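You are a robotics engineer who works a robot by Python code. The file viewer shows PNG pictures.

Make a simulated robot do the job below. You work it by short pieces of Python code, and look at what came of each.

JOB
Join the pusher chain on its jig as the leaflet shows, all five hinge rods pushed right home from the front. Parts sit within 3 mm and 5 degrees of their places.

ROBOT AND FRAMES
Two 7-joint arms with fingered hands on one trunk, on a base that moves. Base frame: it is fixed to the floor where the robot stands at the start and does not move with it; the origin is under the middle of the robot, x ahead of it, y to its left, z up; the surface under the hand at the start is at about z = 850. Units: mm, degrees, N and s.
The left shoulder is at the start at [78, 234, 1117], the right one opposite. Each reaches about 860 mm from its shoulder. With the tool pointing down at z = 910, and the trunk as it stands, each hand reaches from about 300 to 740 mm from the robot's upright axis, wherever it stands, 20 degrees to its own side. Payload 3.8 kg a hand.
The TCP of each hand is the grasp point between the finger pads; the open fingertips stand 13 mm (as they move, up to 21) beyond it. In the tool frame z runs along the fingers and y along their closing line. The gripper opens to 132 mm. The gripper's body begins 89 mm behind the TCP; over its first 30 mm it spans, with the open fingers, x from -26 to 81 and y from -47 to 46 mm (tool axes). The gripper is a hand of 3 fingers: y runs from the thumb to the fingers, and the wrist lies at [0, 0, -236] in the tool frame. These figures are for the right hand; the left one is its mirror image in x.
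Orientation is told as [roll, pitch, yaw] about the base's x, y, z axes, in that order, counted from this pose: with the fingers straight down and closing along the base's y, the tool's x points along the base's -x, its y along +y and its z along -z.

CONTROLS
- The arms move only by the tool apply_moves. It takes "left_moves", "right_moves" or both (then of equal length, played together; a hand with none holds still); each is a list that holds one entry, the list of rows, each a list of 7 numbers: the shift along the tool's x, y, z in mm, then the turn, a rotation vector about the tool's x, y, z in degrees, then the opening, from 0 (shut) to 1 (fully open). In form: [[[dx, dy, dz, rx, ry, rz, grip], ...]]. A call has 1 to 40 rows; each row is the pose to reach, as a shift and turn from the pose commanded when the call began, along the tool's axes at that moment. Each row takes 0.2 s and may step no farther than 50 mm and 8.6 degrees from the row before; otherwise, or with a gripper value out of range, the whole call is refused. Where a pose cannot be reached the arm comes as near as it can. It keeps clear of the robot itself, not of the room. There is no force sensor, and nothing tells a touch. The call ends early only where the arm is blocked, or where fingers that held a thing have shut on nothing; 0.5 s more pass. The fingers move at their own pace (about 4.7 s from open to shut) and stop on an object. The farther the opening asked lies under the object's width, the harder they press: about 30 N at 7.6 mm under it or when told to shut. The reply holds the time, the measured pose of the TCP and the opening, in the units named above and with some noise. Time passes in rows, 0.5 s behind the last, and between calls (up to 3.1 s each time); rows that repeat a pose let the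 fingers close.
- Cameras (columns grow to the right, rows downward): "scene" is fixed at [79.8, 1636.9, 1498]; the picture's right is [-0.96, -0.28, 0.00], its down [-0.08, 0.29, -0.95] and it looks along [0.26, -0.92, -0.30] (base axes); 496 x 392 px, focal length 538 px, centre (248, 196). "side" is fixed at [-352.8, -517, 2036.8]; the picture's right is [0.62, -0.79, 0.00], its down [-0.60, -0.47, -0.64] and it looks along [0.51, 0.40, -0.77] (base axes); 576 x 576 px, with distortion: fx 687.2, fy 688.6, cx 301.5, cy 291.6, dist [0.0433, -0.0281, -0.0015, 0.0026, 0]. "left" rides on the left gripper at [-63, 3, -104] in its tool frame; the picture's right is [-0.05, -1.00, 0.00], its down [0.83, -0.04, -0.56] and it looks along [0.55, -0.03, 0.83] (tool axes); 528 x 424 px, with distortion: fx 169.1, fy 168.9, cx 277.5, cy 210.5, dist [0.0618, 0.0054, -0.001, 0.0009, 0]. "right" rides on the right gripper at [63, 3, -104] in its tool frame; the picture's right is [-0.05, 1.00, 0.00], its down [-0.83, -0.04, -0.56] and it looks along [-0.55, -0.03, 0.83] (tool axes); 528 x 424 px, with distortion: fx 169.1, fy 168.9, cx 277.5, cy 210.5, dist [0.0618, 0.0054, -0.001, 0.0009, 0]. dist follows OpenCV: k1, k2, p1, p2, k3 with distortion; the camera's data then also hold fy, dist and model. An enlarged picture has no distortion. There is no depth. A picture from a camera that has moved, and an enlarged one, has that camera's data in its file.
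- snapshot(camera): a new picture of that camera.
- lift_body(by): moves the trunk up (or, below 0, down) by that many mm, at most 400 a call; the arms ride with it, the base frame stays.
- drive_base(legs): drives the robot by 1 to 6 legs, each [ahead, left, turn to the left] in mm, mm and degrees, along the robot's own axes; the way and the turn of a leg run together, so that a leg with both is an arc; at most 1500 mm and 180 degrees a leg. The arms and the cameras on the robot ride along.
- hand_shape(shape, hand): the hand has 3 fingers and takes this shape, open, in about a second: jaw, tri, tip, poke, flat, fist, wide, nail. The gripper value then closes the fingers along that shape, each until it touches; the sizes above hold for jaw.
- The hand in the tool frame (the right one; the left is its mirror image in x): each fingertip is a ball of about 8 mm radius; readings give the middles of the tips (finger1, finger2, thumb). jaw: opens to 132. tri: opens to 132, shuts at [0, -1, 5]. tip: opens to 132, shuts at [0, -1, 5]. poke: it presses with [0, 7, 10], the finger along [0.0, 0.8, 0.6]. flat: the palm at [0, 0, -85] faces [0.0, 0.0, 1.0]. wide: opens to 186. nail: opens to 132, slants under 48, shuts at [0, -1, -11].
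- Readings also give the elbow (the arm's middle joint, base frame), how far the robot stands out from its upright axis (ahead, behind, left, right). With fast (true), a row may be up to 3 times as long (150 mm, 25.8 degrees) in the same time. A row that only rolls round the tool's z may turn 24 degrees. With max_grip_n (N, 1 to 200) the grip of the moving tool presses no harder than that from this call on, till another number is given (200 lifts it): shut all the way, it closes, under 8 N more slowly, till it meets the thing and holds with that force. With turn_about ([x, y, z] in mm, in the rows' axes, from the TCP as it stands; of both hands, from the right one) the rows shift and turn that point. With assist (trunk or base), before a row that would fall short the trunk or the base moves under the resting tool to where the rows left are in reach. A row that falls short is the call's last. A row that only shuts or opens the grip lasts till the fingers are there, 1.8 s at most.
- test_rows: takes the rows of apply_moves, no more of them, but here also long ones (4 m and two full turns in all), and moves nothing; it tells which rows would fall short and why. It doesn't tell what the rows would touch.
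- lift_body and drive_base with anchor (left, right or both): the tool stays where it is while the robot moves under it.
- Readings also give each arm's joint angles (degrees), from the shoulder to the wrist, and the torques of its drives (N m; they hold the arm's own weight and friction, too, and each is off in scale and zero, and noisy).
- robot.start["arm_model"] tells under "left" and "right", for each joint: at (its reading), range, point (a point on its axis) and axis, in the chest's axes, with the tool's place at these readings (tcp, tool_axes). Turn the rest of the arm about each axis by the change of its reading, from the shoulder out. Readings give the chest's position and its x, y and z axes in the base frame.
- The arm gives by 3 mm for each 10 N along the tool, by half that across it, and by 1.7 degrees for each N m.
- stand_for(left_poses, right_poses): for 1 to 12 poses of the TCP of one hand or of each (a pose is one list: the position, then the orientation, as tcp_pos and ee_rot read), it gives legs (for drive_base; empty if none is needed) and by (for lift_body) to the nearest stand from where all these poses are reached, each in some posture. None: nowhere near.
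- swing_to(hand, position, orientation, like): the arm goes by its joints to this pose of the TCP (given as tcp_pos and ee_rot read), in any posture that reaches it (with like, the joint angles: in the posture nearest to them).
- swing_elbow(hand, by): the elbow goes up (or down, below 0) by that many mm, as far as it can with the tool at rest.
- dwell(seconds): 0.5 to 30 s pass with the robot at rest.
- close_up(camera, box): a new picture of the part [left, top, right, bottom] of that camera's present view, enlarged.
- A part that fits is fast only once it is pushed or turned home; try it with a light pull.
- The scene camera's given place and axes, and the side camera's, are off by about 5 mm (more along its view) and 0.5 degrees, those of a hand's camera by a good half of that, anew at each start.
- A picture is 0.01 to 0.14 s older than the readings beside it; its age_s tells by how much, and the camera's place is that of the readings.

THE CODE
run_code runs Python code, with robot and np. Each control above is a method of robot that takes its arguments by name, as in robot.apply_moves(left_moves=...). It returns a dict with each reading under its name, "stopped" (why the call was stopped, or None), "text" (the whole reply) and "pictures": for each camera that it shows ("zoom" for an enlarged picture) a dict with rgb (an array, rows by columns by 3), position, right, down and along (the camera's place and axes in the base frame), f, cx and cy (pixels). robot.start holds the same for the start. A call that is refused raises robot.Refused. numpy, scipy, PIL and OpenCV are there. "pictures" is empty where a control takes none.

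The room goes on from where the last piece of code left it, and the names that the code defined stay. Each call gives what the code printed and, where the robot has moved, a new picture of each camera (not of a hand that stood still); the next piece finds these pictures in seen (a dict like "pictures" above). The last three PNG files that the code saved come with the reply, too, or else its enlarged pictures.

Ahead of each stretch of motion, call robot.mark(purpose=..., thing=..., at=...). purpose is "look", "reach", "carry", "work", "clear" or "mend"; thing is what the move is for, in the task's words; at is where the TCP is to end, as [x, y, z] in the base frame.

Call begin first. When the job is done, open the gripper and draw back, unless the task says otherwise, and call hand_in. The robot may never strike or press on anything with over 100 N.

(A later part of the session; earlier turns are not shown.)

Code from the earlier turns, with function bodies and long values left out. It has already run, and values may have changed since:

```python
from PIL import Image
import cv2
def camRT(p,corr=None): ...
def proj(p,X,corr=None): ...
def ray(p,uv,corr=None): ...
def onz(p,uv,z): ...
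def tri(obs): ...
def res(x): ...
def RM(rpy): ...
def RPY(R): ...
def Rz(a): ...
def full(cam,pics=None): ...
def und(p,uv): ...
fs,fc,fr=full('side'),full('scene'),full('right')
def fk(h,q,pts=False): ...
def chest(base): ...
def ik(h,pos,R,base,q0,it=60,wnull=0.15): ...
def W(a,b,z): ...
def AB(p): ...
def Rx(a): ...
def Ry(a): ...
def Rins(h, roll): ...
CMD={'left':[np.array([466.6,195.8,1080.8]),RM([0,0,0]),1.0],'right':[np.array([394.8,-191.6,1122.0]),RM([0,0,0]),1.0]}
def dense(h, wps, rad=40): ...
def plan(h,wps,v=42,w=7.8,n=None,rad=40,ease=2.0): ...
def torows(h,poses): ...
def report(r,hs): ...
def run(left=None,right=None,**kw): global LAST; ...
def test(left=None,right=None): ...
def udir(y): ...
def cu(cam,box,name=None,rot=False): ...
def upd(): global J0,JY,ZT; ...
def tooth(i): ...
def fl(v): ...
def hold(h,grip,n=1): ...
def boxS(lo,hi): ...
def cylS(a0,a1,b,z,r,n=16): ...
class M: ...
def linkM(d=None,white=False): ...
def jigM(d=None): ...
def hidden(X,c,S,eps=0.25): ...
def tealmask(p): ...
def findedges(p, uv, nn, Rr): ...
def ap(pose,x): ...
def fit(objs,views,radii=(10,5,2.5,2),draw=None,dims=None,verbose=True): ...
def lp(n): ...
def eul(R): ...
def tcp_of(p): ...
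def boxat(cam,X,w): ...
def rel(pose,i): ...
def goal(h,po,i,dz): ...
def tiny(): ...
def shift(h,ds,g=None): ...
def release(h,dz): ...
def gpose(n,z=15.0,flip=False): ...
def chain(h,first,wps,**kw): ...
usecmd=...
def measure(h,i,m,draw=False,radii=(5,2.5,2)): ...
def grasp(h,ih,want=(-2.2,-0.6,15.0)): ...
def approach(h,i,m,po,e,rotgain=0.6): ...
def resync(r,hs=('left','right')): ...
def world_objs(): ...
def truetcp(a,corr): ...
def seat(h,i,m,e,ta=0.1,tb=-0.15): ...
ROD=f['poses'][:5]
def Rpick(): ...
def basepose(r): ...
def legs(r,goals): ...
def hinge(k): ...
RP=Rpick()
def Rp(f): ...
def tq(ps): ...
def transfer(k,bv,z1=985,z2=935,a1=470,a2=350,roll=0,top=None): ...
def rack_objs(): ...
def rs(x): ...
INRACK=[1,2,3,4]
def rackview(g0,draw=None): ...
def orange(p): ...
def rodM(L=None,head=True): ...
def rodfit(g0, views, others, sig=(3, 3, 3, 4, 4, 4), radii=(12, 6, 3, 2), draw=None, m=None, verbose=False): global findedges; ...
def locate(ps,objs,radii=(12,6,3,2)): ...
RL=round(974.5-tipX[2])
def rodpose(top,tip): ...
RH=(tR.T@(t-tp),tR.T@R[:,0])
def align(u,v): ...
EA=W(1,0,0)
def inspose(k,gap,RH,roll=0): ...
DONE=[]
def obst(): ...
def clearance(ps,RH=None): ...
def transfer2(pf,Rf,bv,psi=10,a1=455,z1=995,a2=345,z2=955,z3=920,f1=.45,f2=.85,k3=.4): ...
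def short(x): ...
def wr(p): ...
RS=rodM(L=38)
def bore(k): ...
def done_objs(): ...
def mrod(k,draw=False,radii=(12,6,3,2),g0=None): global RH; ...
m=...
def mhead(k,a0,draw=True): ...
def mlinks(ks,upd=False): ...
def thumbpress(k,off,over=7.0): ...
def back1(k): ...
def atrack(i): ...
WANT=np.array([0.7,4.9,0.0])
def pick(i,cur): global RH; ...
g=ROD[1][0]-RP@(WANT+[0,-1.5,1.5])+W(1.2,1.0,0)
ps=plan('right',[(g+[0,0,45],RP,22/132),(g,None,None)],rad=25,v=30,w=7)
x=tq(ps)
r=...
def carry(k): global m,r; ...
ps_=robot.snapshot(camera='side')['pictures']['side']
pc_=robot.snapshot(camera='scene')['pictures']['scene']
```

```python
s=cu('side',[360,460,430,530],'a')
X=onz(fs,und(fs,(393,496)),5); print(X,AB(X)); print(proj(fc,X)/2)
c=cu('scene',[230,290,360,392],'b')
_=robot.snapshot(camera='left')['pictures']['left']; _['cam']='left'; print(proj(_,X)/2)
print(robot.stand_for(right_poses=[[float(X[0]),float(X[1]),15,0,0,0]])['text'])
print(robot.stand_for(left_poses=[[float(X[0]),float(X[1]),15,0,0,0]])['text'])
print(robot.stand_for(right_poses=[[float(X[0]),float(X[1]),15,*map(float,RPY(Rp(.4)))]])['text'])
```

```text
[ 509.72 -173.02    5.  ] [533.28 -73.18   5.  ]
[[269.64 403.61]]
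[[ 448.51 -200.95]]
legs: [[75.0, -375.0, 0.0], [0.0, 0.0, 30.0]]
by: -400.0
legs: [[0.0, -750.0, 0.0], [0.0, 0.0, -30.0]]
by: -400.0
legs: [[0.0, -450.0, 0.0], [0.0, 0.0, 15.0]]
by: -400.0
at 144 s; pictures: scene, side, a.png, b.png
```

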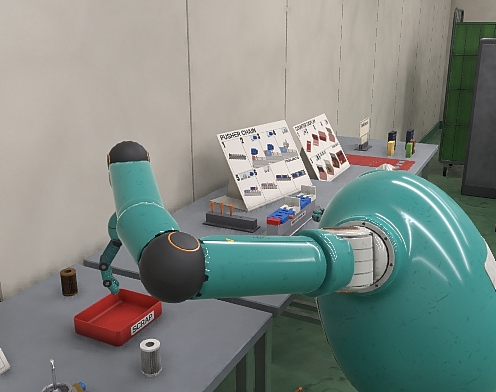

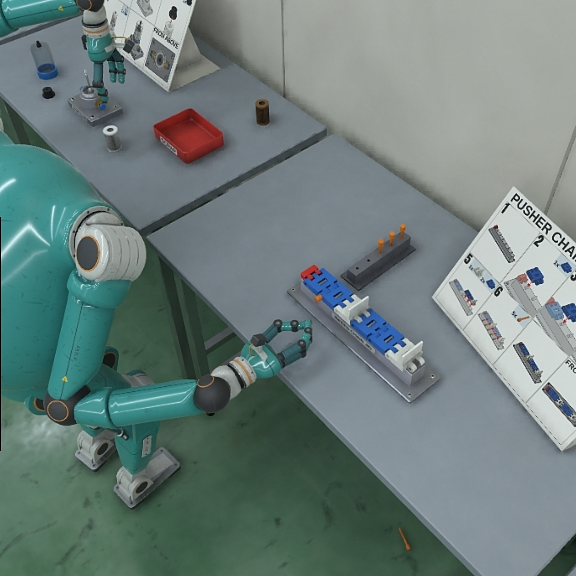

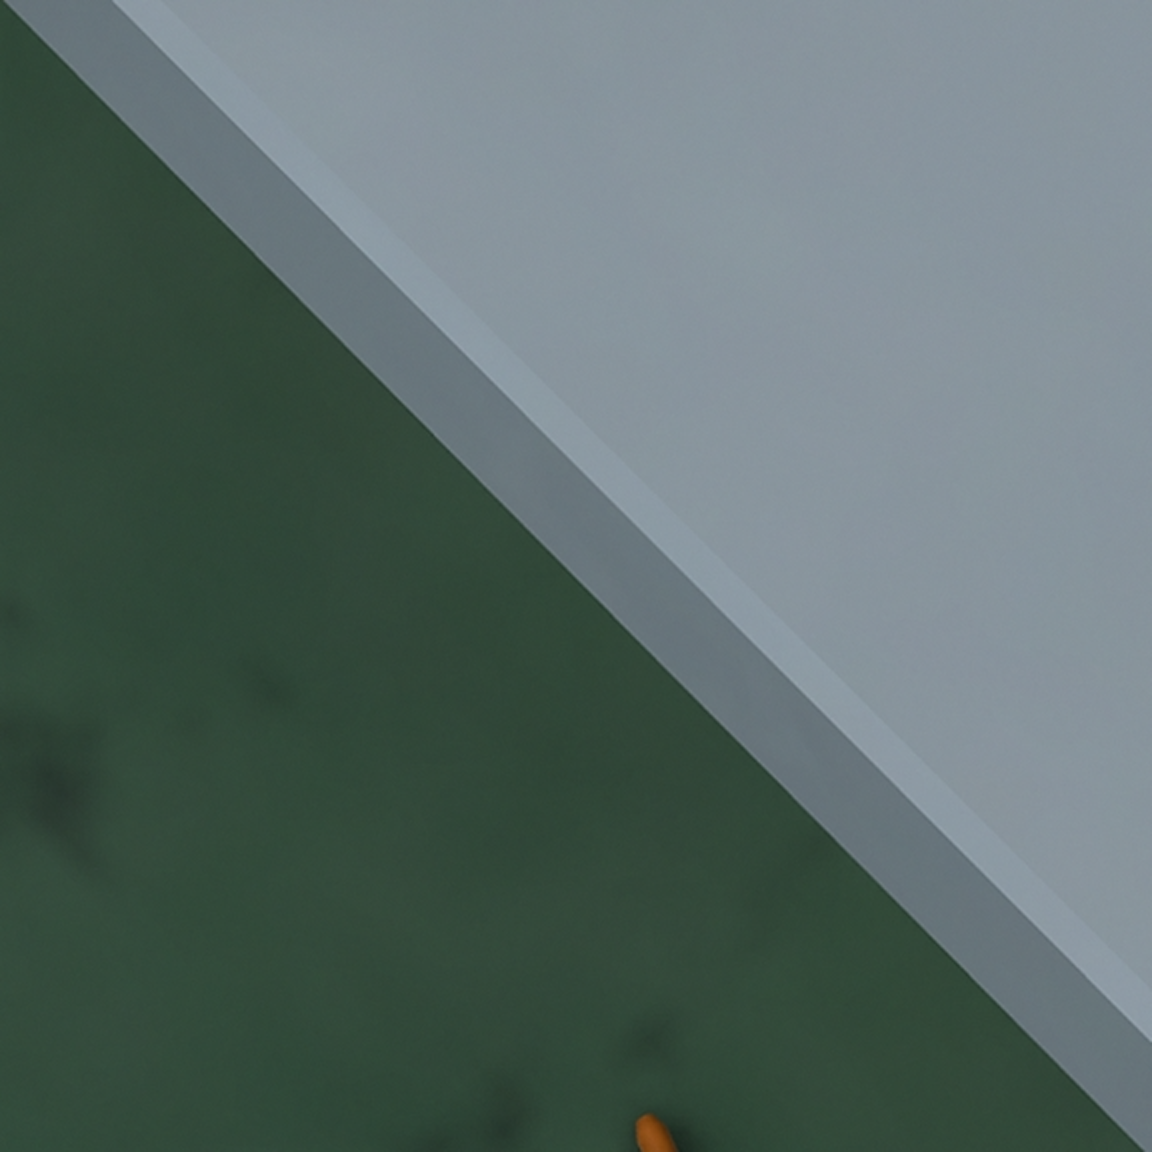

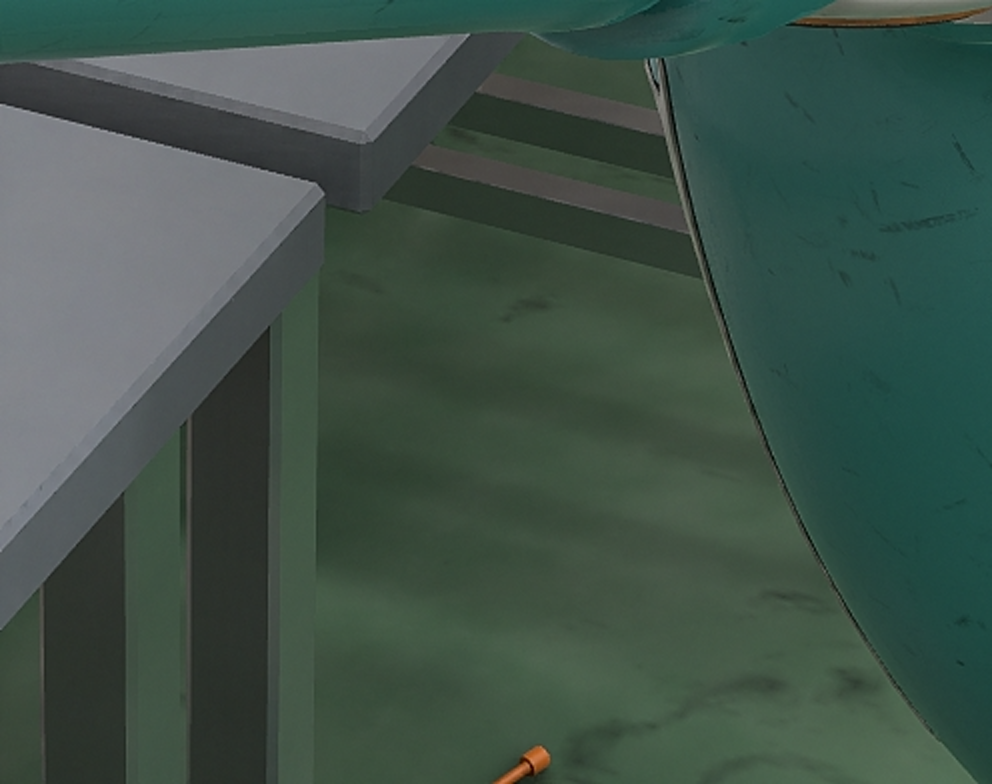

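```python
def floorrod():
    p=robot.snapshot(camera='side')['pictures']['side']; O=orange(p).astype(np.uint8); O[:430]=0; ys,xs=np.nonzero(O)
    if len(xs): X=onz(fs,und(fs,(xs.mean()+.5,ys.mean()+.5)),5); print('floor rod',AB(X),len(xs)); return X
    print('not in view')
floorrod()
mlinks([1,2,3],upd=True); mlinks([4,5,6])
sA2=cu('side',[325,200,425,300]); cA2=cu('scene',[180,180,265,250])
f=fit([dict(m=RS,pose=ROD[j],sig=[2,2,.3,1,1,0]) for j in INRACK],[([sA2],None),([cA2],None)],radii=(12,6,3,2))
for n,j in enumerate(INRACK): print(AB(f['poses'][n][0]),AB(f['poses'][n][0]-ROD[j][0])); ROD[j]=f['poses'][n]
Image.fromarray(sA2['rgb']).save('a.png')
```

```text
floor rod [ 461.98 -193.74    5.  ] 59
link 1 (array([ 0.22, -0.13,  0.01]), array([0.  , 0.02, 0.12]))
link 2 (array([0.15, 0.08, 0.01]), array([-0.01,  0.  , -1.56]))
link 3 (array([-0.12,  0.35, -0.02]), array([ 0.18, -0.01, -0.34]))
link 4 (array([-0.32,  0.25,  0.03]), array([-0.27,  0.02, -0.05]))
link 5 (array([-0.35, -0.07,  0.05]), array([ 0.12, -0.03, -0.02]))
link 6 (array([-0.2 , -0.03, -0.01]), array([0.24, 0.01, 0.09]))
fit: [('si', 0, 70, 70, 0.11), ('si', 1, 69, 69, 0.11), ('si', 2, 69, 69, 0.11), ('sc', 0, 73, 74, 0.18), ('sc', 1, 74, 74, 0.19), ('sc', 2, 74, 74, 0.26)]
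[586.38 138.16 924.67] [-0.28 -1.42 -0.03]
[622.25 138.86 924.7 ] [-0.22 -0.87  0.01]
[658.16 139.63 924.71] [-0.29 -0.41  0.01]
at 144 s; pictures: a.png
```

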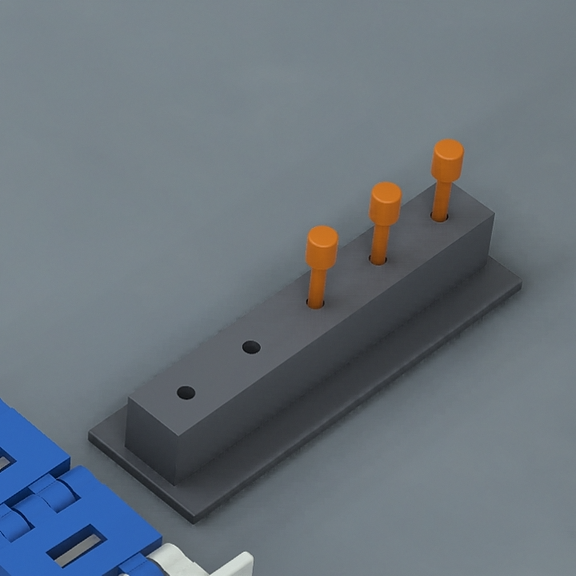

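```python
WANT=np.array([0.7,5.3,-3.9])
def torack(i,nm):
    global r
    p0=CMD['right'][0]; q=AB(p0)
    g=ROD[i][0]-RP@(WANT+[0,-2.0,2.0])+W(2.0,0.3,0)
    for psi,bb,am in [(12,None,385),(5,None,385),(20,None,385),(12,40,385),(12,100,385),(12,None,430),(0,None,430),(25,100,400)]:
        w0=[(W(min(q[0],345)-1,q[1],q[2]+3),None,22/132)] if q[0]>330 else []
        ps=plan('right',w0+[(W(am,min(q[1],100)*.7+30 if bb is None else bb,990),Rz(psi)@Rp(.52),22/132),(g+[0,0,48],RP,None),(g,None,None)],rad=18,v=28,w=7)
        x=tq(ps+[(g+[0,0,z],RP,0.) for z in (20,48)]); cl=clearance(ps); print(psi,bb,am,len(ps),x,cl)
        if x=='ok' and min(cl[3:-3])>=8:
            robot.mark(purpose='reach',thing=nm,at=fl(g)); r=run(right=ps); return atrack(i)
def inhand(draw=True):
    global RH
    a=usecmd(cu('right',[225,120,345,216])); d_=usecmd(cu('right',[220,200,400,344])); e_=usecmd(cu('right',[380,190,528,310]))
    g=CMD['right'][0]-[0,0,30]; s=cu('side',boxat('side',g,70)); c=cu('scene',boxat('scene',g,60))
    tp,tR=locate([a,d_,e_],world_objs()+done_objs())
    top=tp+tR@np.array([.6,7.4,-6])
    f=rodfit(rodpose(top,top+tR[:,2]*RL),[s,c],rack_objs(),sig=(1.5,1.5,3,4,4,4),radii=(25,12,6,3,2),draw=[(s,'b')],verbose=True)
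    Image.open('b.png').resize((576,576)).save('b.png')
    t,R=f['poses'][0]; RH=(tR.T@(t-tp),tR.T@R[:,0]); print('in tool',RH[0],RH[1]*57.3,'tip',AB(t+R[:,0]*RL),'tcp-cmd',AB(tp-CMD['right'][0]))
def pick(i,cur,k,nm):
    global r
    p_=CMD['right'][0]+RP@(cur-WANT)
    r=run(right=[(p_,RP,15/132),(p_,RP,0.0)],max_grip_n=20)
    robot.mark(purpose='carry',thing=nm,at=fl(hinge(k)-W(73,0,0)))
    r=run(right=plan('right',[(p_+[0,0,48],None,None)],v=14))
    INRACK.remove(i); inhand()
cur=torack(2,'next hinge rod, for the second hinge')
if cur is not None and np.linalg.norm(cur-WANT)<5.5:
    pick(2,cur,2,'hinge rod for the second hinge')
    h1=cu('right',[255,172,320,224]); Image.fromarray(h1['rgb']).save('c.png')
```

```text
12 None 385 18 ok [13, 21, 38, 35, 32, 27, 27, 30, 36, 41, 46, 54, 59, 42, 33, 12, -8, -8]
t 148.5 stopped: None chest [104.0, 556.5, 1106.7]
right cmd [603.9   27.7  922.77] [  0.     0.   169.06] read [604.8, 30.6, 923.1] [-0.2, -0.2, 169.0] open 22.7
  tips [[11.5, 19.2, 4.5], [-12.3, 19.3, 5.1], [0.1, -20.5, 4.3]] q [-55.8, 139.1, 58.8, 53.5, 124.3, -78.5, 94.1] tq [13.25, -2.37, 3.99, -1.8, -0.25, -0.11, 0.05] elb [314.4, 89.1, 1202.5]
rod [586.31 138.28 924.66] in tool [ 0.62  2.18 -2.16] tcp-cmd [-1.99 -1.29 -0.27]
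t 150.4 stopped: None chest [103.9, 556.6, 1106.7]
right cmd [604.41  30.77 921.04] [  0.     0.   169.06] read [605.4, 33.6, 921.9] [-0.2, -0.2, 169.0] open 0.1
  tips [[12.3, 2.7, 3.4], [-12.2, 1.9, 2.8], [0.5, -2.4, 1.8]] q [-55.6, 139.2, 58.8, 54.1, 124.2, -78.3, 94.7] tq [12.64, -2.21, 3.67, -2.33, -0.47, -0.2, 0.03] elb [315.7, 89.1, 1201.0]
t 152.1 stopped: None chest [104.0, 556.5, 1106.7]
right cmd [604.41  30.77 969.04] [  0.     0.   169.06] read [606.0, 31.1, 968.5] [-0.2, -0.2, 169.0] open 0.1
  tips [[12.4, 1.6, 4.4], [-11.5, 0.9, 3.1], [0.5, -2.4, 1.8]] q [-50.5, 139.4, 58.7, 51.0, 123.7, -84.7, 93.8] tq [12.76, -1.39, 3.91, -2.14, -0.21, -0.12, 0.04] elb [313.5, 91.4, 1216.6]
fit: [('si', 0, 80, 82, 0.23), ('sc', 0, 86, 88, 0.18)]
in tool [ 0.73  9.07 -5.57] [-0.82  2.01 57.26] tip [585.97 132.39 906.96] tcp-cmd [-1.22 -1.23  0.33]
at 152 s; pictures: scene, right, side, a.png, b.png, c.png
```

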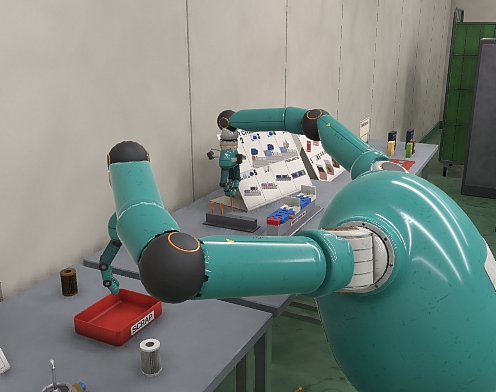

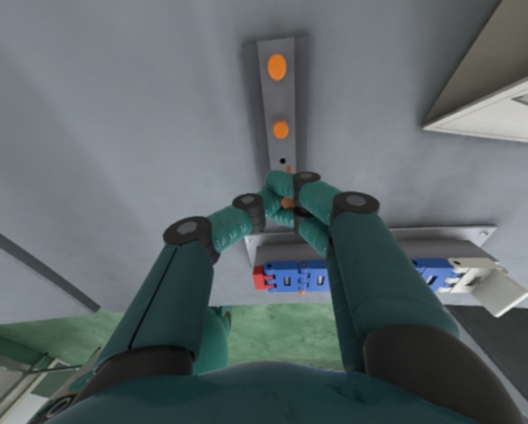

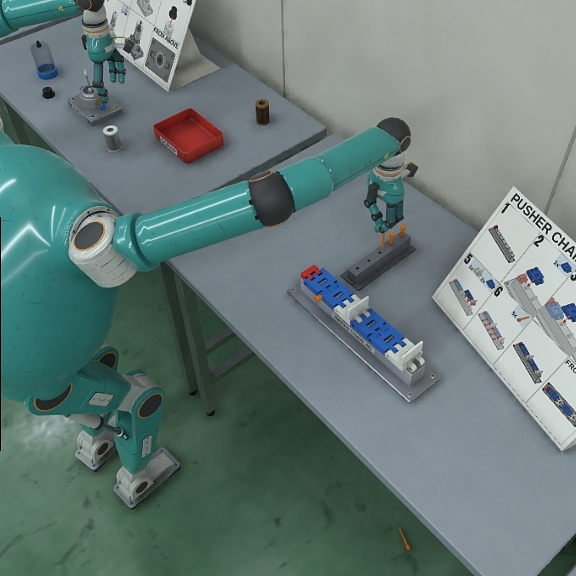

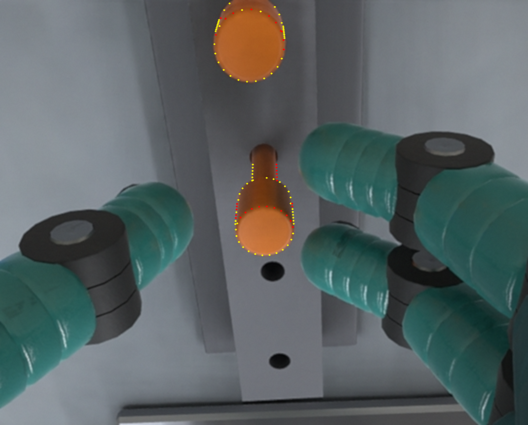

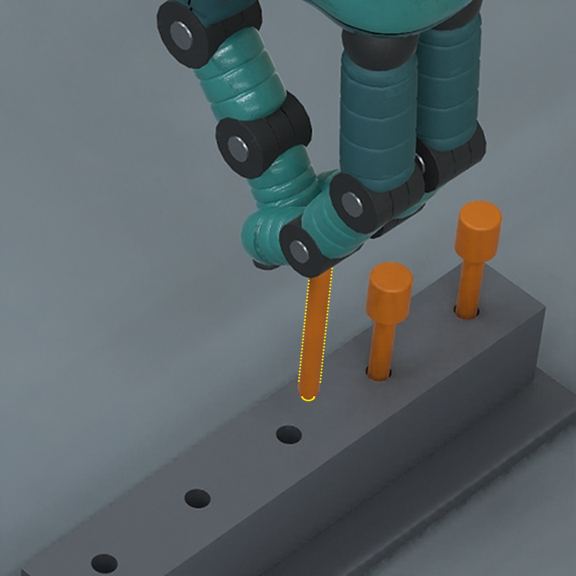

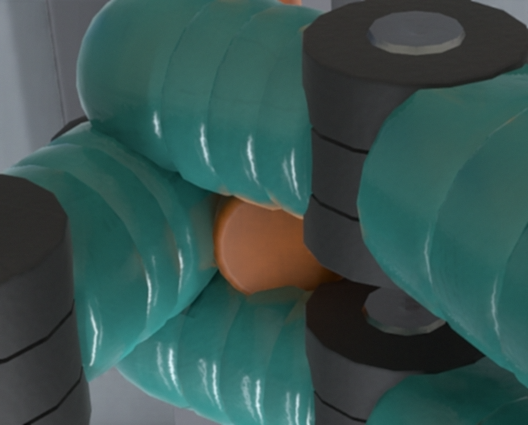

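```python
r=robot.dwell(seconds=2.0); report(r,['right']); inhand()
h2=cu('right',[255,172,320,224]); Image.fromarray(h2['rgb']).save('c.png')
```

```text
t 154.1 stopped: None chest [104.0, 556.5, 1106.7]
right cmd [604.41  30.77 969.04] [  0.     0.   169.06] read [605.9, 31.0, 968.3] [-0.2, -0.2, 169.0] open 0.1
  tips [[12.4, 1.6, 4.4], [-11.5, 0.9, 3.1], [0.5, -2.4, 1.8]] q [-50.6, 139.4, 58.7, 51.0, 123.7, -84.7, 93.8] tq [12.8, -0.83, 3.87, -2.11, -0.21, -0.18, 0.07] elb [313.5, 91.4, 1216.6]
fit: [('si', 0, 80, 82, 0.21), ('sc', 0, 84, 87, 0.17)]
in tool [ 0.75  9.05 -5.59] [-0.85  2.1  57.26] tip [585.95 132.23 906.78] tcp-cmd [-1.24 -1.31  0.13]
at 154 s; pictures: scene, side, b.png, c.png
```

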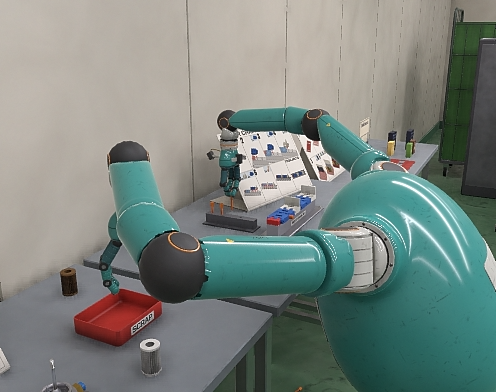

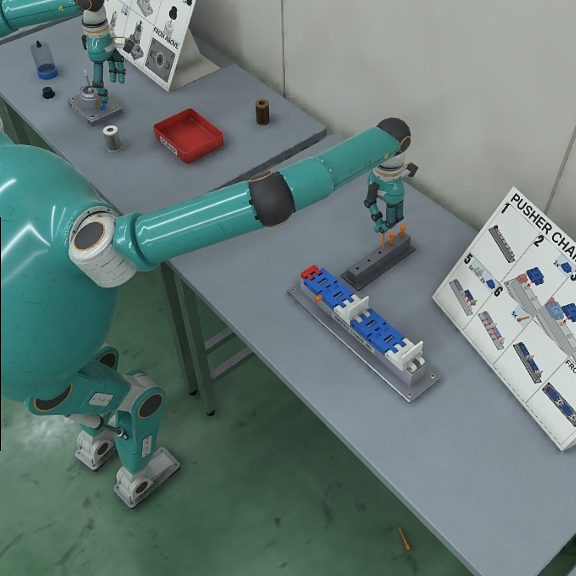

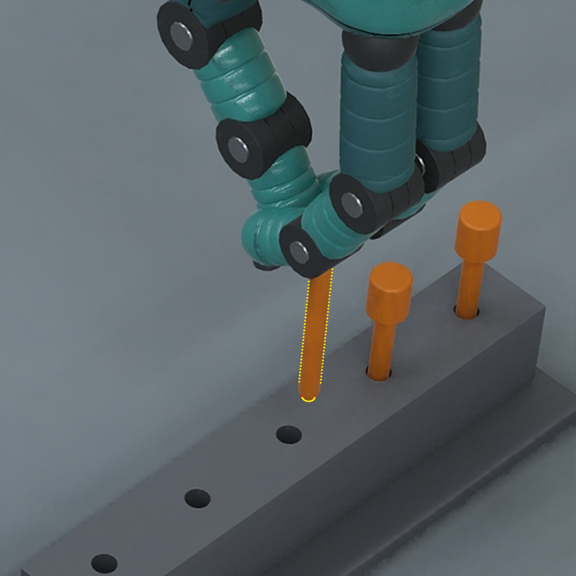

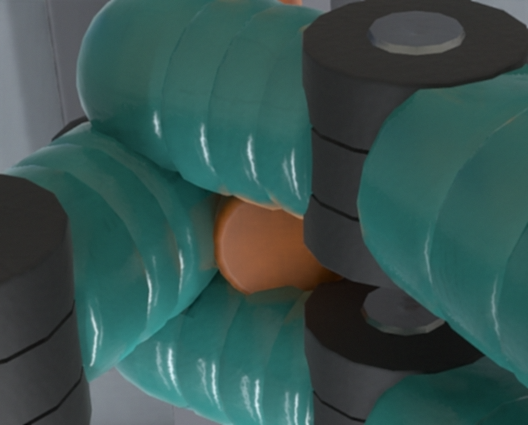

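```python
def carry(k):
    global m,r
    pf,Rf=inspose(k,11,(RH[0],RH[1])); pf=pf+W(-0.2,1.1,-0.4); q=AB(pf)
    for db,psi,kw in [(0,8,{}),(-10,12,{}),(15,14,{}),(0,0,{}),(30,8,{}),(0,18,{}),(0,8,dict(a1=500)),(30,14,dict(a1=500)),(60,14,dict(a1=500)),(60,0,dict(a1=500))]:
        kw=dict(dict(z1=1018,z2=970,a2=335,a1=465,z3=925),**kw)
        ps=plan('right',transfer2(pf,Rf,q[1]+db,psi,**kw),rad=25,v=22,w=5,ease=3); x=tq(ps+[(pf+EA*d,Rf,0.) for d in (5,12,20,30,40,50,60,66)]); cl=clearance(ps,RH)
        print(db,psi,len(ps),x,cl)
        if x=='ok' and min(cl)>=5 and min(cl[:-6])>=12:
            r=run(right=ps); m=mrod(k,draw=True); Image.open('b.png').resize((700,700)).save('b.png'); return True
carry(2)
```

```text
0 8 23 ok [18, 20, 23, 29, 36, 44, 53, 63, 69, 63, 57, 50, 42, 35, 29, 29, 33, 30, 21, 14, 12, 10, 10]
t 159.0 stopped: None chest [104.1, 556.5, 1106.4]
right cmd [319.05  14.8  907.82] [178.95  89.15  -9.88] read [320.0, 16.9, 906.3] [-170.4, 89.2, 0.6] open 0.1
  tips [[12.4, 1.6, 4.4], [-11.5, 0.9, 3.1], [0.5, -2.4, 1.8]] q [-15.9, 0.7, 62.3, 127.6, 110.3, -44.7, 23.3] tq [-4.37, 3.16, 3.03, 3.93, 0.68, 0.17, 0.08] elb [-79.5, 292.3, 843.0]
fit: [('ri', 0, 6, 9, 0.63), ('si', 0, 99, 102, 0.19), ('sc', 0, 79, 85, 0.22)]
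tip [-10.51  -0.68  -0.45] head [-78.51  -0.06  -0.48] ang [-0.52  0.03] | in tool [ 0.6   8.79 -5.56] [-0.78  2.48] | tcp-cmd [ 0.72 -0.78  0.05]
at 159 s; pictures: scene, right, side, b.png
```

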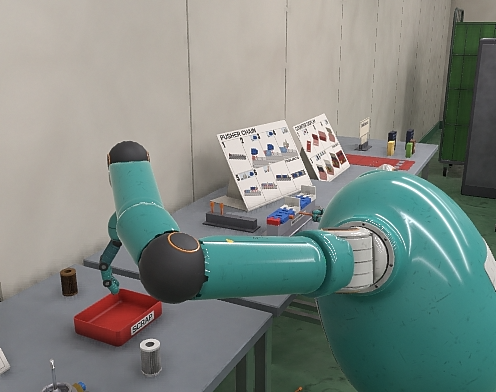

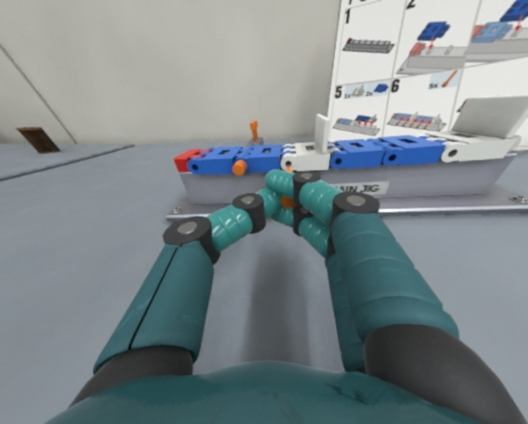

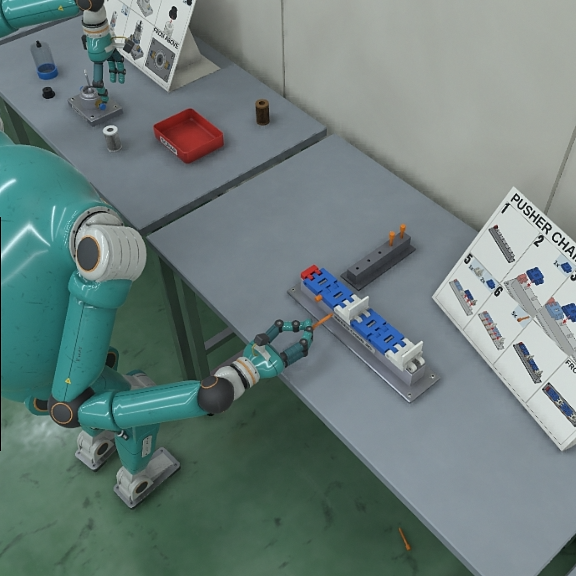

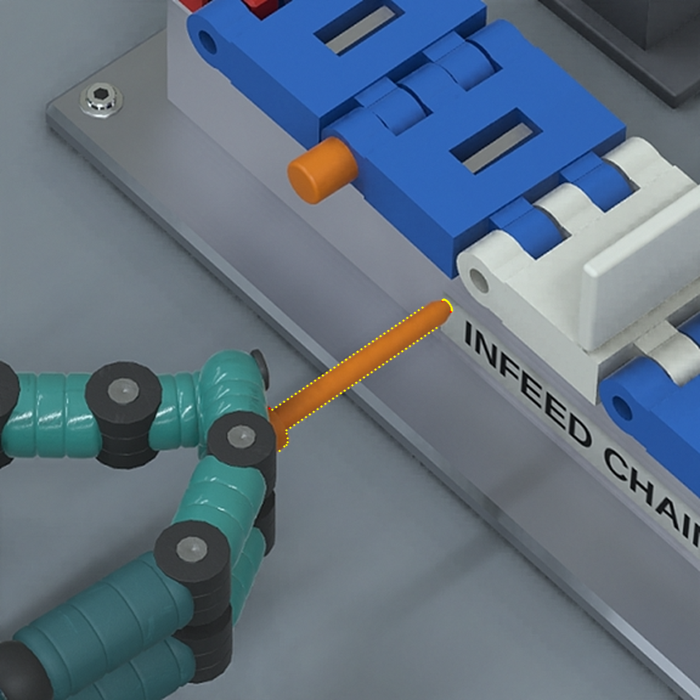

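```python
def insert(k,m,bias=-0.45):
    global r
    robot.mark(purpose='work',thing='hinge rod in hinge %d'%k,at=fl(CMD['right'][0]+EA*57))
    t=-m['tip']; h=-AB(m['top']-bore(k)); g0=t[0]; z0=RH[0][2]
    ps=shift('right',[(x,(t[1]*(1-w)+h[1]*w)+bias,t[2]*(1-w)+h[2]*w) for x,w in [(g0*.25,0),(g0*.65,0),(g0+1,0),(g0+5,.4),(g0+9.5,.9),(g0+13.5,1),(g0+16.5,1)]])
    x=tq(ps)
    if x!='ok': print(x); return
    r=run(right=ps); m=mrod(k)
    if abs(m['tip'][0]-16.5)>2 or abs(RH[0][2]-z0)>1.2: print('check!'); return
    h=-AB(m['top']-bore(k)); d=h[0]+RH[0][2]-16.3
    ps=shift('right',[(d*f_,h[1]*.8*min(1,f_*5),h[2]*.8*min(1,f_*5)) for f_ in (.09,.24,.41,.59,.76,.91,1)])
    x=tq(ps)
    if x!='ok': print(x); return
    r=run(right=ps); return mhead(k,-16.3+RH[0][2])
o=insert(2,m); mlinks([1,2,3,4])
```

```text
t 160.7 stopped: None chest [104.1, 556.4, 1106.3]
right cmd [345.5    9.29 908.31] [178.95  89.15  -9.88] read [346.6, 11.7, 909.2] [-166.1, 89.2, 5.1] open 0.1
  tips [[12.4, 1.6, 4.4], [-11.5, 0.9, 3.1], [0.5, -2.4, 1.8]] q [-14.0, 4.0, 59.7, 127.2, 105.7, -41.4, 27.0] tq [-3.71, 3.01, 3.35, 4.18, 0.46, 0.43, 0.1] elb [-70.4, 275.6, 836.9]
tip [16.01 -0.28  0.1 ] head [-51.97   0.52   1.32] ang [-0.67 -1.03] | in tool [ 0.82  8.86 -5.26] [-1.81  2.69] | tcp-cmd [-0.07  0.26  1.15]
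t 162.5 stopped: None chest [104.1, 556.5, 1106.4]
right cmd [375.28   3.12 907.25] [178.95  89.15  -9.88] read [376.4, 4.5, 907.3] [-167.5, 89.2, 3.7] open 0.1
  tips [[12.4, 1.6, 4.4], [-11.5, 0.9, 3.1], [0.5, -2.4, 1.8]] q [-11.2, 7.7, 56.8, 125.6, 100.5, -38.2, 30.7] tq [-2.53, 3.33, 3.14, 4.18, 0.38, 0.43, 0.02] elb [-57.8, 251.8, 829.1]
head top [-20.96  -0.76   0.  ] in tool [ 1.28  9.45 -5.42] tcp-cmd [ 0.71 -0.03  0.42] tcp [-15.82   8.86  -1.22]
link 1 (array([ 0.19, -0.14,  0.05]), array([0.01, 0.02, 0.11]))
link 2 (array([ 0.13, -0.05, -0.02]), array([-0.02, -0.02, -1.15]))
link 3 (array([-0.  ,  0.18,  0.02]), array([ 0.19, -0.05, -0.24]))
link 4 (array([-0.4 ,  0.19,  0.07]), array([-0.33,  0.04, -0.06]))
at 163 s; pictures: scene, right, side, b.png
```

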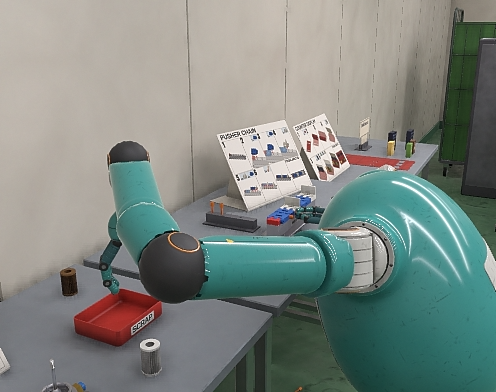

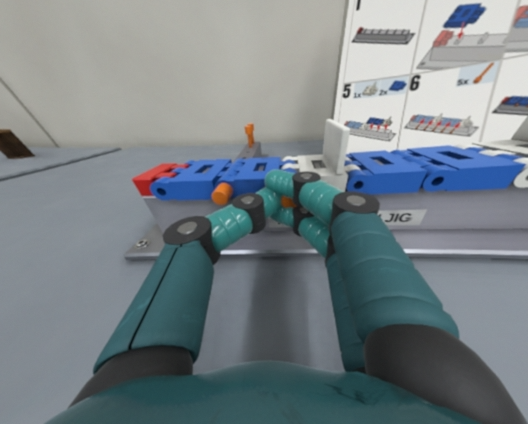

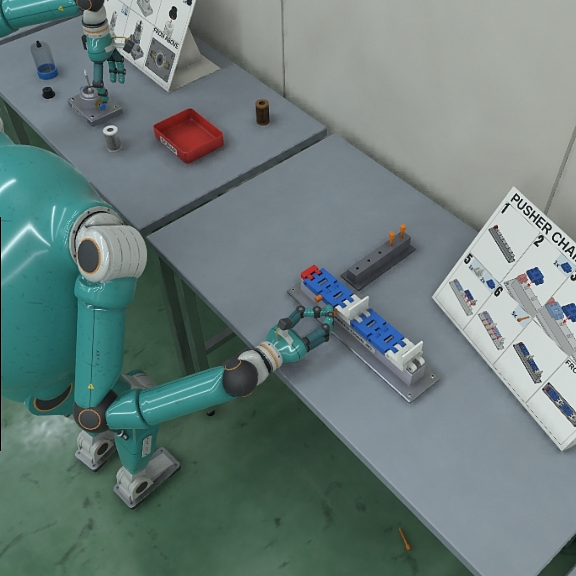

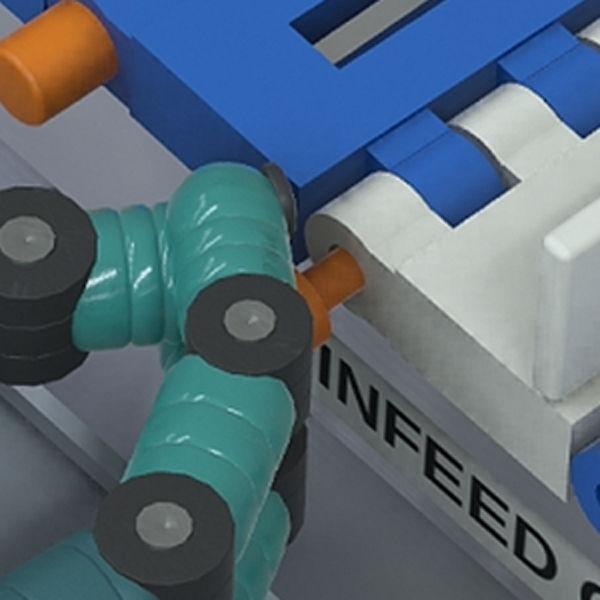

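```python
def finish(k):
    global r
    r=run(right=shift('right',[(0,0,0)],g=21/132)+shift('right',[(0,-1.5,0)],g=21/132))
    hd,tc=mhead(k,-20.5)
    if hd[0]>-26 and r['right_opening']>18:
        Rc=CMD['right'][1]; p0=CMD['right'][0]
        pc=hinge(k)-12.6*EA-Rc@np.array([0.6,-22.8,12.3])-W(0,-0.3,0.5); back=-hd[0]-12.6+6
        dq=AB(pc-p0)
        ps=plan('right',[(p0+W(dq[0]-back,-1,0),None,None),(pc-EA*back,None,None),(pc-EA*3,None,None)],v=13,rad=5,ease=1)
        ps+=[(pc+EA*x,Rc,CMD['right'][2]) for x in (0.5,4,6.5)]
        x=tq(ps); print(x,len(ps),[fl(AB(p[0]-pc)) for p in ps])
        if x=='ok':
            robot.mark(purpose='work',thing='hinge rod in hinge %d'%k,at=fl(pc))
            r=run(right=ps); mhead(k,-12.3); DONE.append(k); mlinks([i for i in (k-1,k,k+1,k+2) if 1<=i<=6]); return True
finish(2)
```

```text
t 164.0 stopped: None chest [104.1, 556.5, 1106.3]
right cmd [375.     1.65 907.25] [178.95  89.15  -9.88] read [376.5, 3.4, 907.1] [-171.4, 89.2, -0.3] open 22.9
  tips [[11.7, 21.5, 5.3], [-11.7, 21.9, 5.2], [0.3, -20.0, 4.2]] q [-11.2, 7.9, 57.1, 125.3, 100.8, -38.4, 30.4] tq [-2.43, 3.23, 3.2, 4.1, 0.36, 0.37, 0.07] elb [-56.3, 251.9, 831.0]
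head top [-20.97  -1.78  -0.05] in tool [ 1.22  8.45 -4.86] tcp-cmd [ 0.21 -0.59  0.42] tcp [-16.33   6.8   -1.23]
ok 9 [[1.5, 30.7, -0.4], [-10.4, 30.1, -0.4], [-14.4, 20.2, -0.2], [-14.4, 8.3, -0.1], [-8.8, 0.0, 0.0], [-3.0, -0.0, 0.0], [0.5, 0.0, 0.0], [4.0, 0.0, 0.0], [6.5, -0.0, 0.0]]
t 166.2 stopped: None chest [102.0, 556.7, 1107.0]
right cmd [368.1  -28.58 907.62] [178.95  89.15  -9.88] read [361.8, -26.2, 909.3] [-165.3, 89.1, 6.4] open 22.8
  tips [[12.3, 19.0, 4.8], [-11.7, 19.5, 4.1], [0.0, -19.5, 3.1]] q [-10.9, 11.0, 60.5, 120.0, 106.3, -41.5, 27.4] tq [0.36, 6.26, 1.18, 3.76, -0.06, 1.08, -0.08] elb [-60.8, 230.1, 835.9]
head top [-12.48  -0.14  -0.05] in tool [ -0.45 -22.72  12.79] tcp-cmd [-6.7   0.2   1.52] tcp [-24.27 -23.4    0.24]
link 1 (array([-0.11, -0.12,  0.04]), array([-0.  ,  0.02, -0.38]))
link 2 (array([0.25, 0.04, 0.03]), array([ 0.03, -0.02,  0.29]))
link 3 (array([0.18, 0.15, 0.04]), array([ 0.19, -0.06, -1.79]))
link 4 (array([-0.18,  0.21,  0.08]), array([-0.32, -0.04, -0.42]))
at 166 s; pictures: scene, right, side, b.png
```

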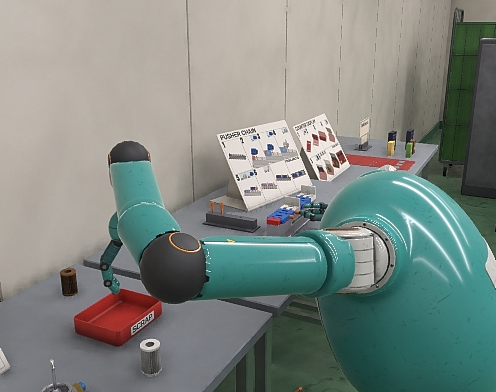

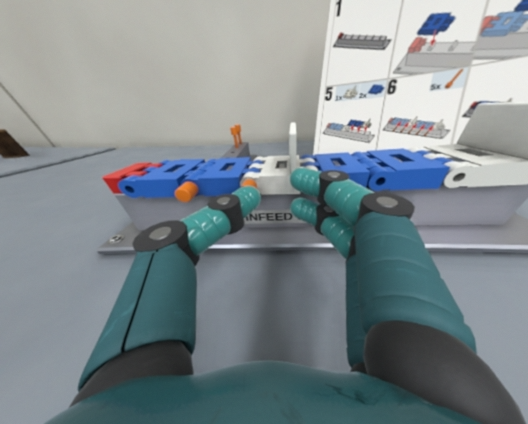

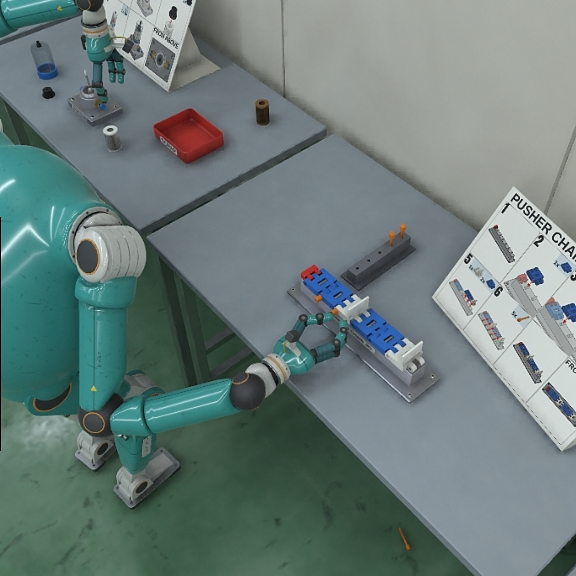

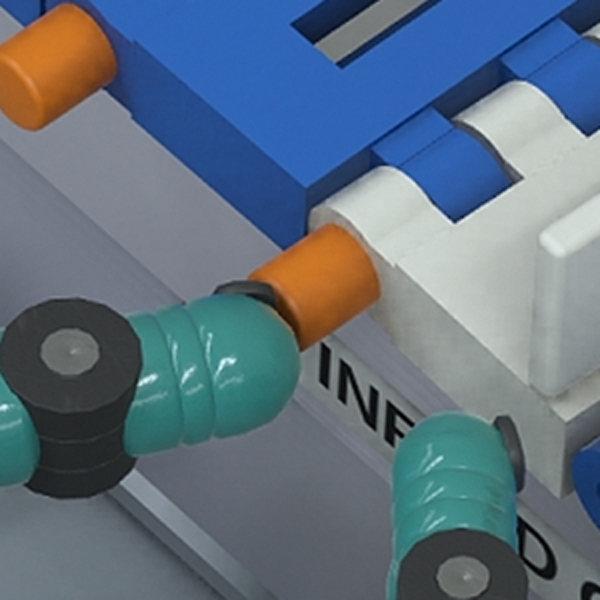

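```python
def updrack():
    sA2=cu('side',[325,200,425,300]); cA2=cu('scene',[180,180,265,250])
    f=fit([dict(m=RS,pose=ROD[j],sig=[2,2,.3,1,1,0]) for j in INRACK],[([sA2],None),([cA2],None)],radii=(12,6,3,2),verbose=False)
    for n,j in enumerate(INRACK): print('rack',AB(f['poses'][n][0]),AB(f['poses'][n][0]-ROD[j][0])); ROD[j]=f['poses'][n]
updrack(); mlinks([1,2,3,4],upd=True)
cur=torack(3,'hinge rod for the third hinge')
if cur is not None and np.linalg.norm(cur-WANT)<5.5:
    mlinks([2,3,4],upd=True)
    pick(3,cur,3,'hinge rod for the third hinge')
    h1=cu('right',[255,172,320,224]); Image.fromarray(h1['rgb']).save('c.png')
else: tiny()
```

```text
rack [622.23 138.63 924.72] [ 0.02 -0.34 -0.07]
rack [658.18 139.42 924.71] [ 0.1  -0.25 -0.04]
link 1 (array([-0.11, -0.12,  0.04]), array([ 0.  ,  0.02, -0.37]))
link 2 (array([0.25, 0.04, 0.03]), array([ 0.03, -0.02,  0.29]))
link 3 (array([0.18, 0.15, 0.04]), array([ 0.2 , -0.06, -1.79]))
link 4 (array([-0.18,  0.21,  0.08]), array([-0.32, -0.03, -0.42]))
12 None 385 20 ok [1, 5, 10, 10, 13, 11, 12, 17, 24, 29, 31, 37, 55, 75, 59, 41, 33, 11, -8, -8]
t 171.7 stopped: None chest [103.5, 556.2, 1107.5]
right cmd [639.19  21.36 922.82] [  0.     0.   169.06] read [641.0, 25.3, 922.9] [0.1, 0.2, 168.9] open 22.2
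  tips [[11.4, 19.2, 4.2], [-11.7, 19.5, 4.1], [-0.3, -21.2, 4.2]] q [82.1, 69.5, -30.8, 53.1, 70.3, -105.6, 96.7] tq [14.54, 7.11, 4.83, 2.08, -0.1, -0.07, 0.12] elb [353.3, 73.7, 1088.1]
rod [622.15 138.7  924.74] in tool [ 0.59  3.38 -2.09] tcp-cmd [-1.97 -0.15 -0.17]
link 2 (array([ 0.24, -0.05,  0.  ]), array([-0.02, -0.01,  0.  ]))
link 3 (array([0.16, 0.16, 0.  ]), array([ 0.2 , -0.08, -1.57]))
link 4 (array([-0.16,  0.18,  0.07]), array([-0.3 , -0.07, -0.39]))
t 173.5 stopped: None chest [103.5, 556.3, 1107.5]
right cmd [639.45  23.26 921.01] [  0.     0.   169.06] read [640.4, 25.8, 919.4] [0.0, 0.2, 168.9] open 1.3
  tips [[11.6, 2.7, 3.4], [-11.9, 2.1, 2.4], [-0.4, -3.3, 1.0]] q [81.7, 69.6, -30.6, 53.6, 70.5, -105.4, 97.0] tq [14.46, 7.27, 4.7, 1.65, -0.48, -0.15, 0.02] elb [353.5, 72.5, 1086.5]
t 175.0 stopped: None chest [103.5, 556.2, 1107.5]
right cmd [639.45  23.26 969.01] [  0.     0.   169.06] read [640.4, 24.2, 970.3] [0.0, 0.2, 168.9] open 0.2
  tips [[11.6, 2.7, 3.4], [-12.4, 2.3, 3.5], [-0.1, -2.8, 1.6]] q [88.5, 69.8, -31.2, 50.2, 68.7, -110.4, 95.2] tq [14.75, 5.73, 3.87, 1.85, -0.31, -0.18, -0.03] elb [363.4, 79.7, 1111.7]
fit: [('si', 0, 79, 80, 0.14), ('sc', 0, 86, 90, 0.18)]
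in tool [ 1.27  8.65 -5.42] [-0.61  0.85 57.29] tip [623.19 132.95 907.32] tcp-cmd [-1.09 -1.55  0.88]
at 175 s; pictures: scene, right, side, a.png, b.png, c.png
```

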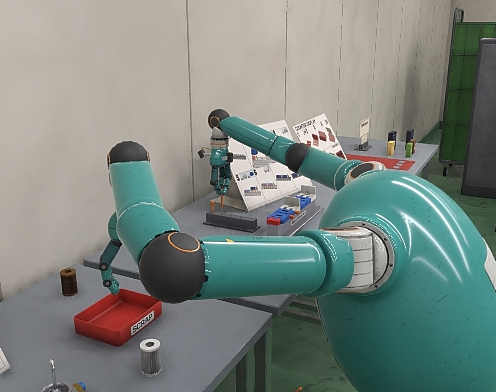

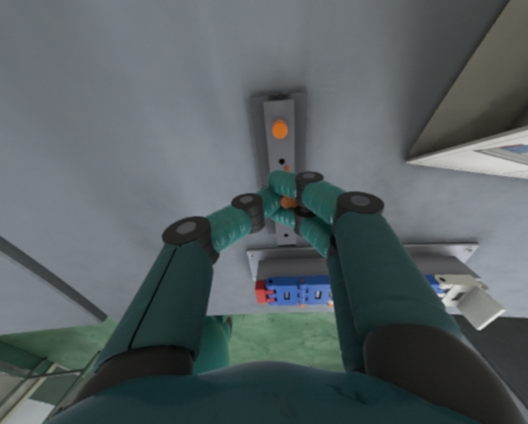

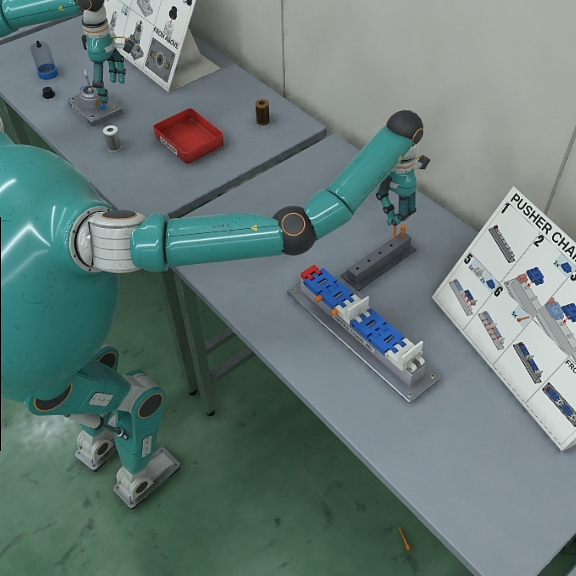

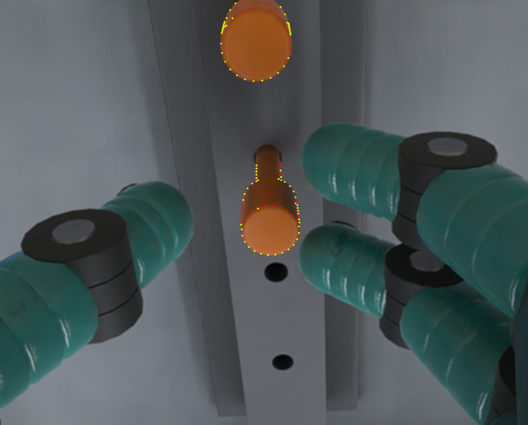

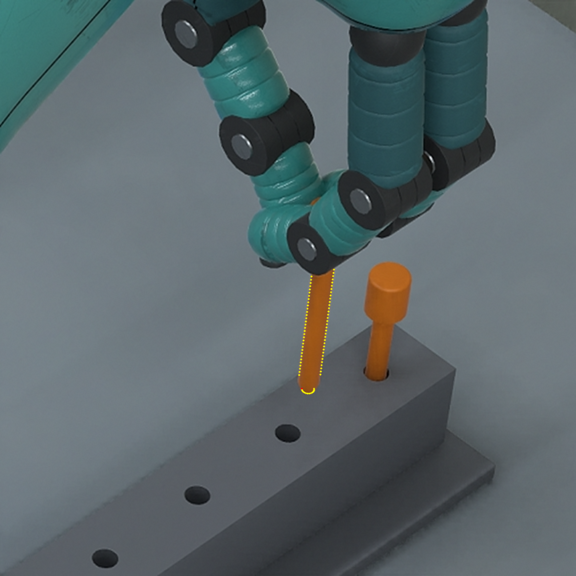

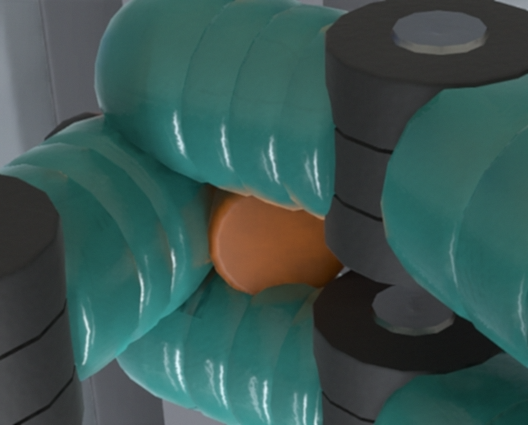

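```python
def carry(k):
    global m,r
    pf,Rf=inspose(k,11,(RH[0],RH[1])); pf=pf+W(-0.4,1.4,-0.2); q=AB(pf)
    for db,psi,kw in [(20,8,{}),(0,8,{}),(15,14,{}),(0,0,{}),(40,0,{}),(0,18,{}),(0,8,dict(a1=500)),(30,14,dict(a1=500)),(60,14,dict(a1=500)),(60,0,dict(a1=500))]:
        kw=dict(dict(z1=1030,z2=985,a2=330,a1=470,z3=930),**kw)
        ps=plan('right',transfer2(pf,Rf,q[1]+db,psi,**kw),rad=25,v=22,w=5,ease=3); x=tq(ps+[(pf+EA*d,Rf,0.) for d in (5,12,20,30,40,50,60,66)]); cl=clearance(ps,RH)
        print(db,psi,len(ps),x,cl)
        if x=='ok' and min(cl)>=5 and min(cl[2:-6])>=20:
            r=run(right=ps); m=mrod(k,draw=True); Image.open('b.png').resize((700,700)).save('b.png'); return True
carry(3)
```

```text
20 8 23 ok [18, 20, 24, 32, 43, 54, 67, 79, 74, 68, 61, 52, 41, 32, 29, 27, 24, 14, 3, 5, 10, 10, 10]
0 8 24 ok [18, 20, 24, 32, 43, 55, 68, 81, 75, 69, 62, 56, 46, 35, 27, 25, 24, 21, 12, 5, 6, 11, 10, 10]
t 180.5 stopped: None chest [103.1, 555.9, 1107.0]
right cmd [309.36 -34.49 907.48] [179.58  89.39 -10.51] read [310.2, -32.5, 906.6] [-173.0, 89.4, -3.2] open 0.2
  tips [[11.6, 2.7, 3.4], [-12.6, 0.8, 3.5], [-0.1, -2.8, 1.6]] q [12.5, 1.1, 92.5, 120.0, 95.1, -75.9, 30.8] tq [-0.74, 4.41, 0.39, 4.32, 0.74, 0.47, 0.06] elb [55.9, 279.3, 783.3]
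fit: [('ri', 0, 9, 14, 0.95), ('si', 0, 97, 100, 0.12), ('sc', 0, 85, 85, 0.13)]
tip [-11.3   -2.59   0.48] head [-79.18   1.42  -0.24] ang [-3.38  0.6 ] | in tool [ 0.62  7.8  -5.26] [-0.04  4.1 ] | tcp-cmd [ 0.08 -0.19  0.6 ]
at 181 s; pictures: scene, right, side, b.png
```

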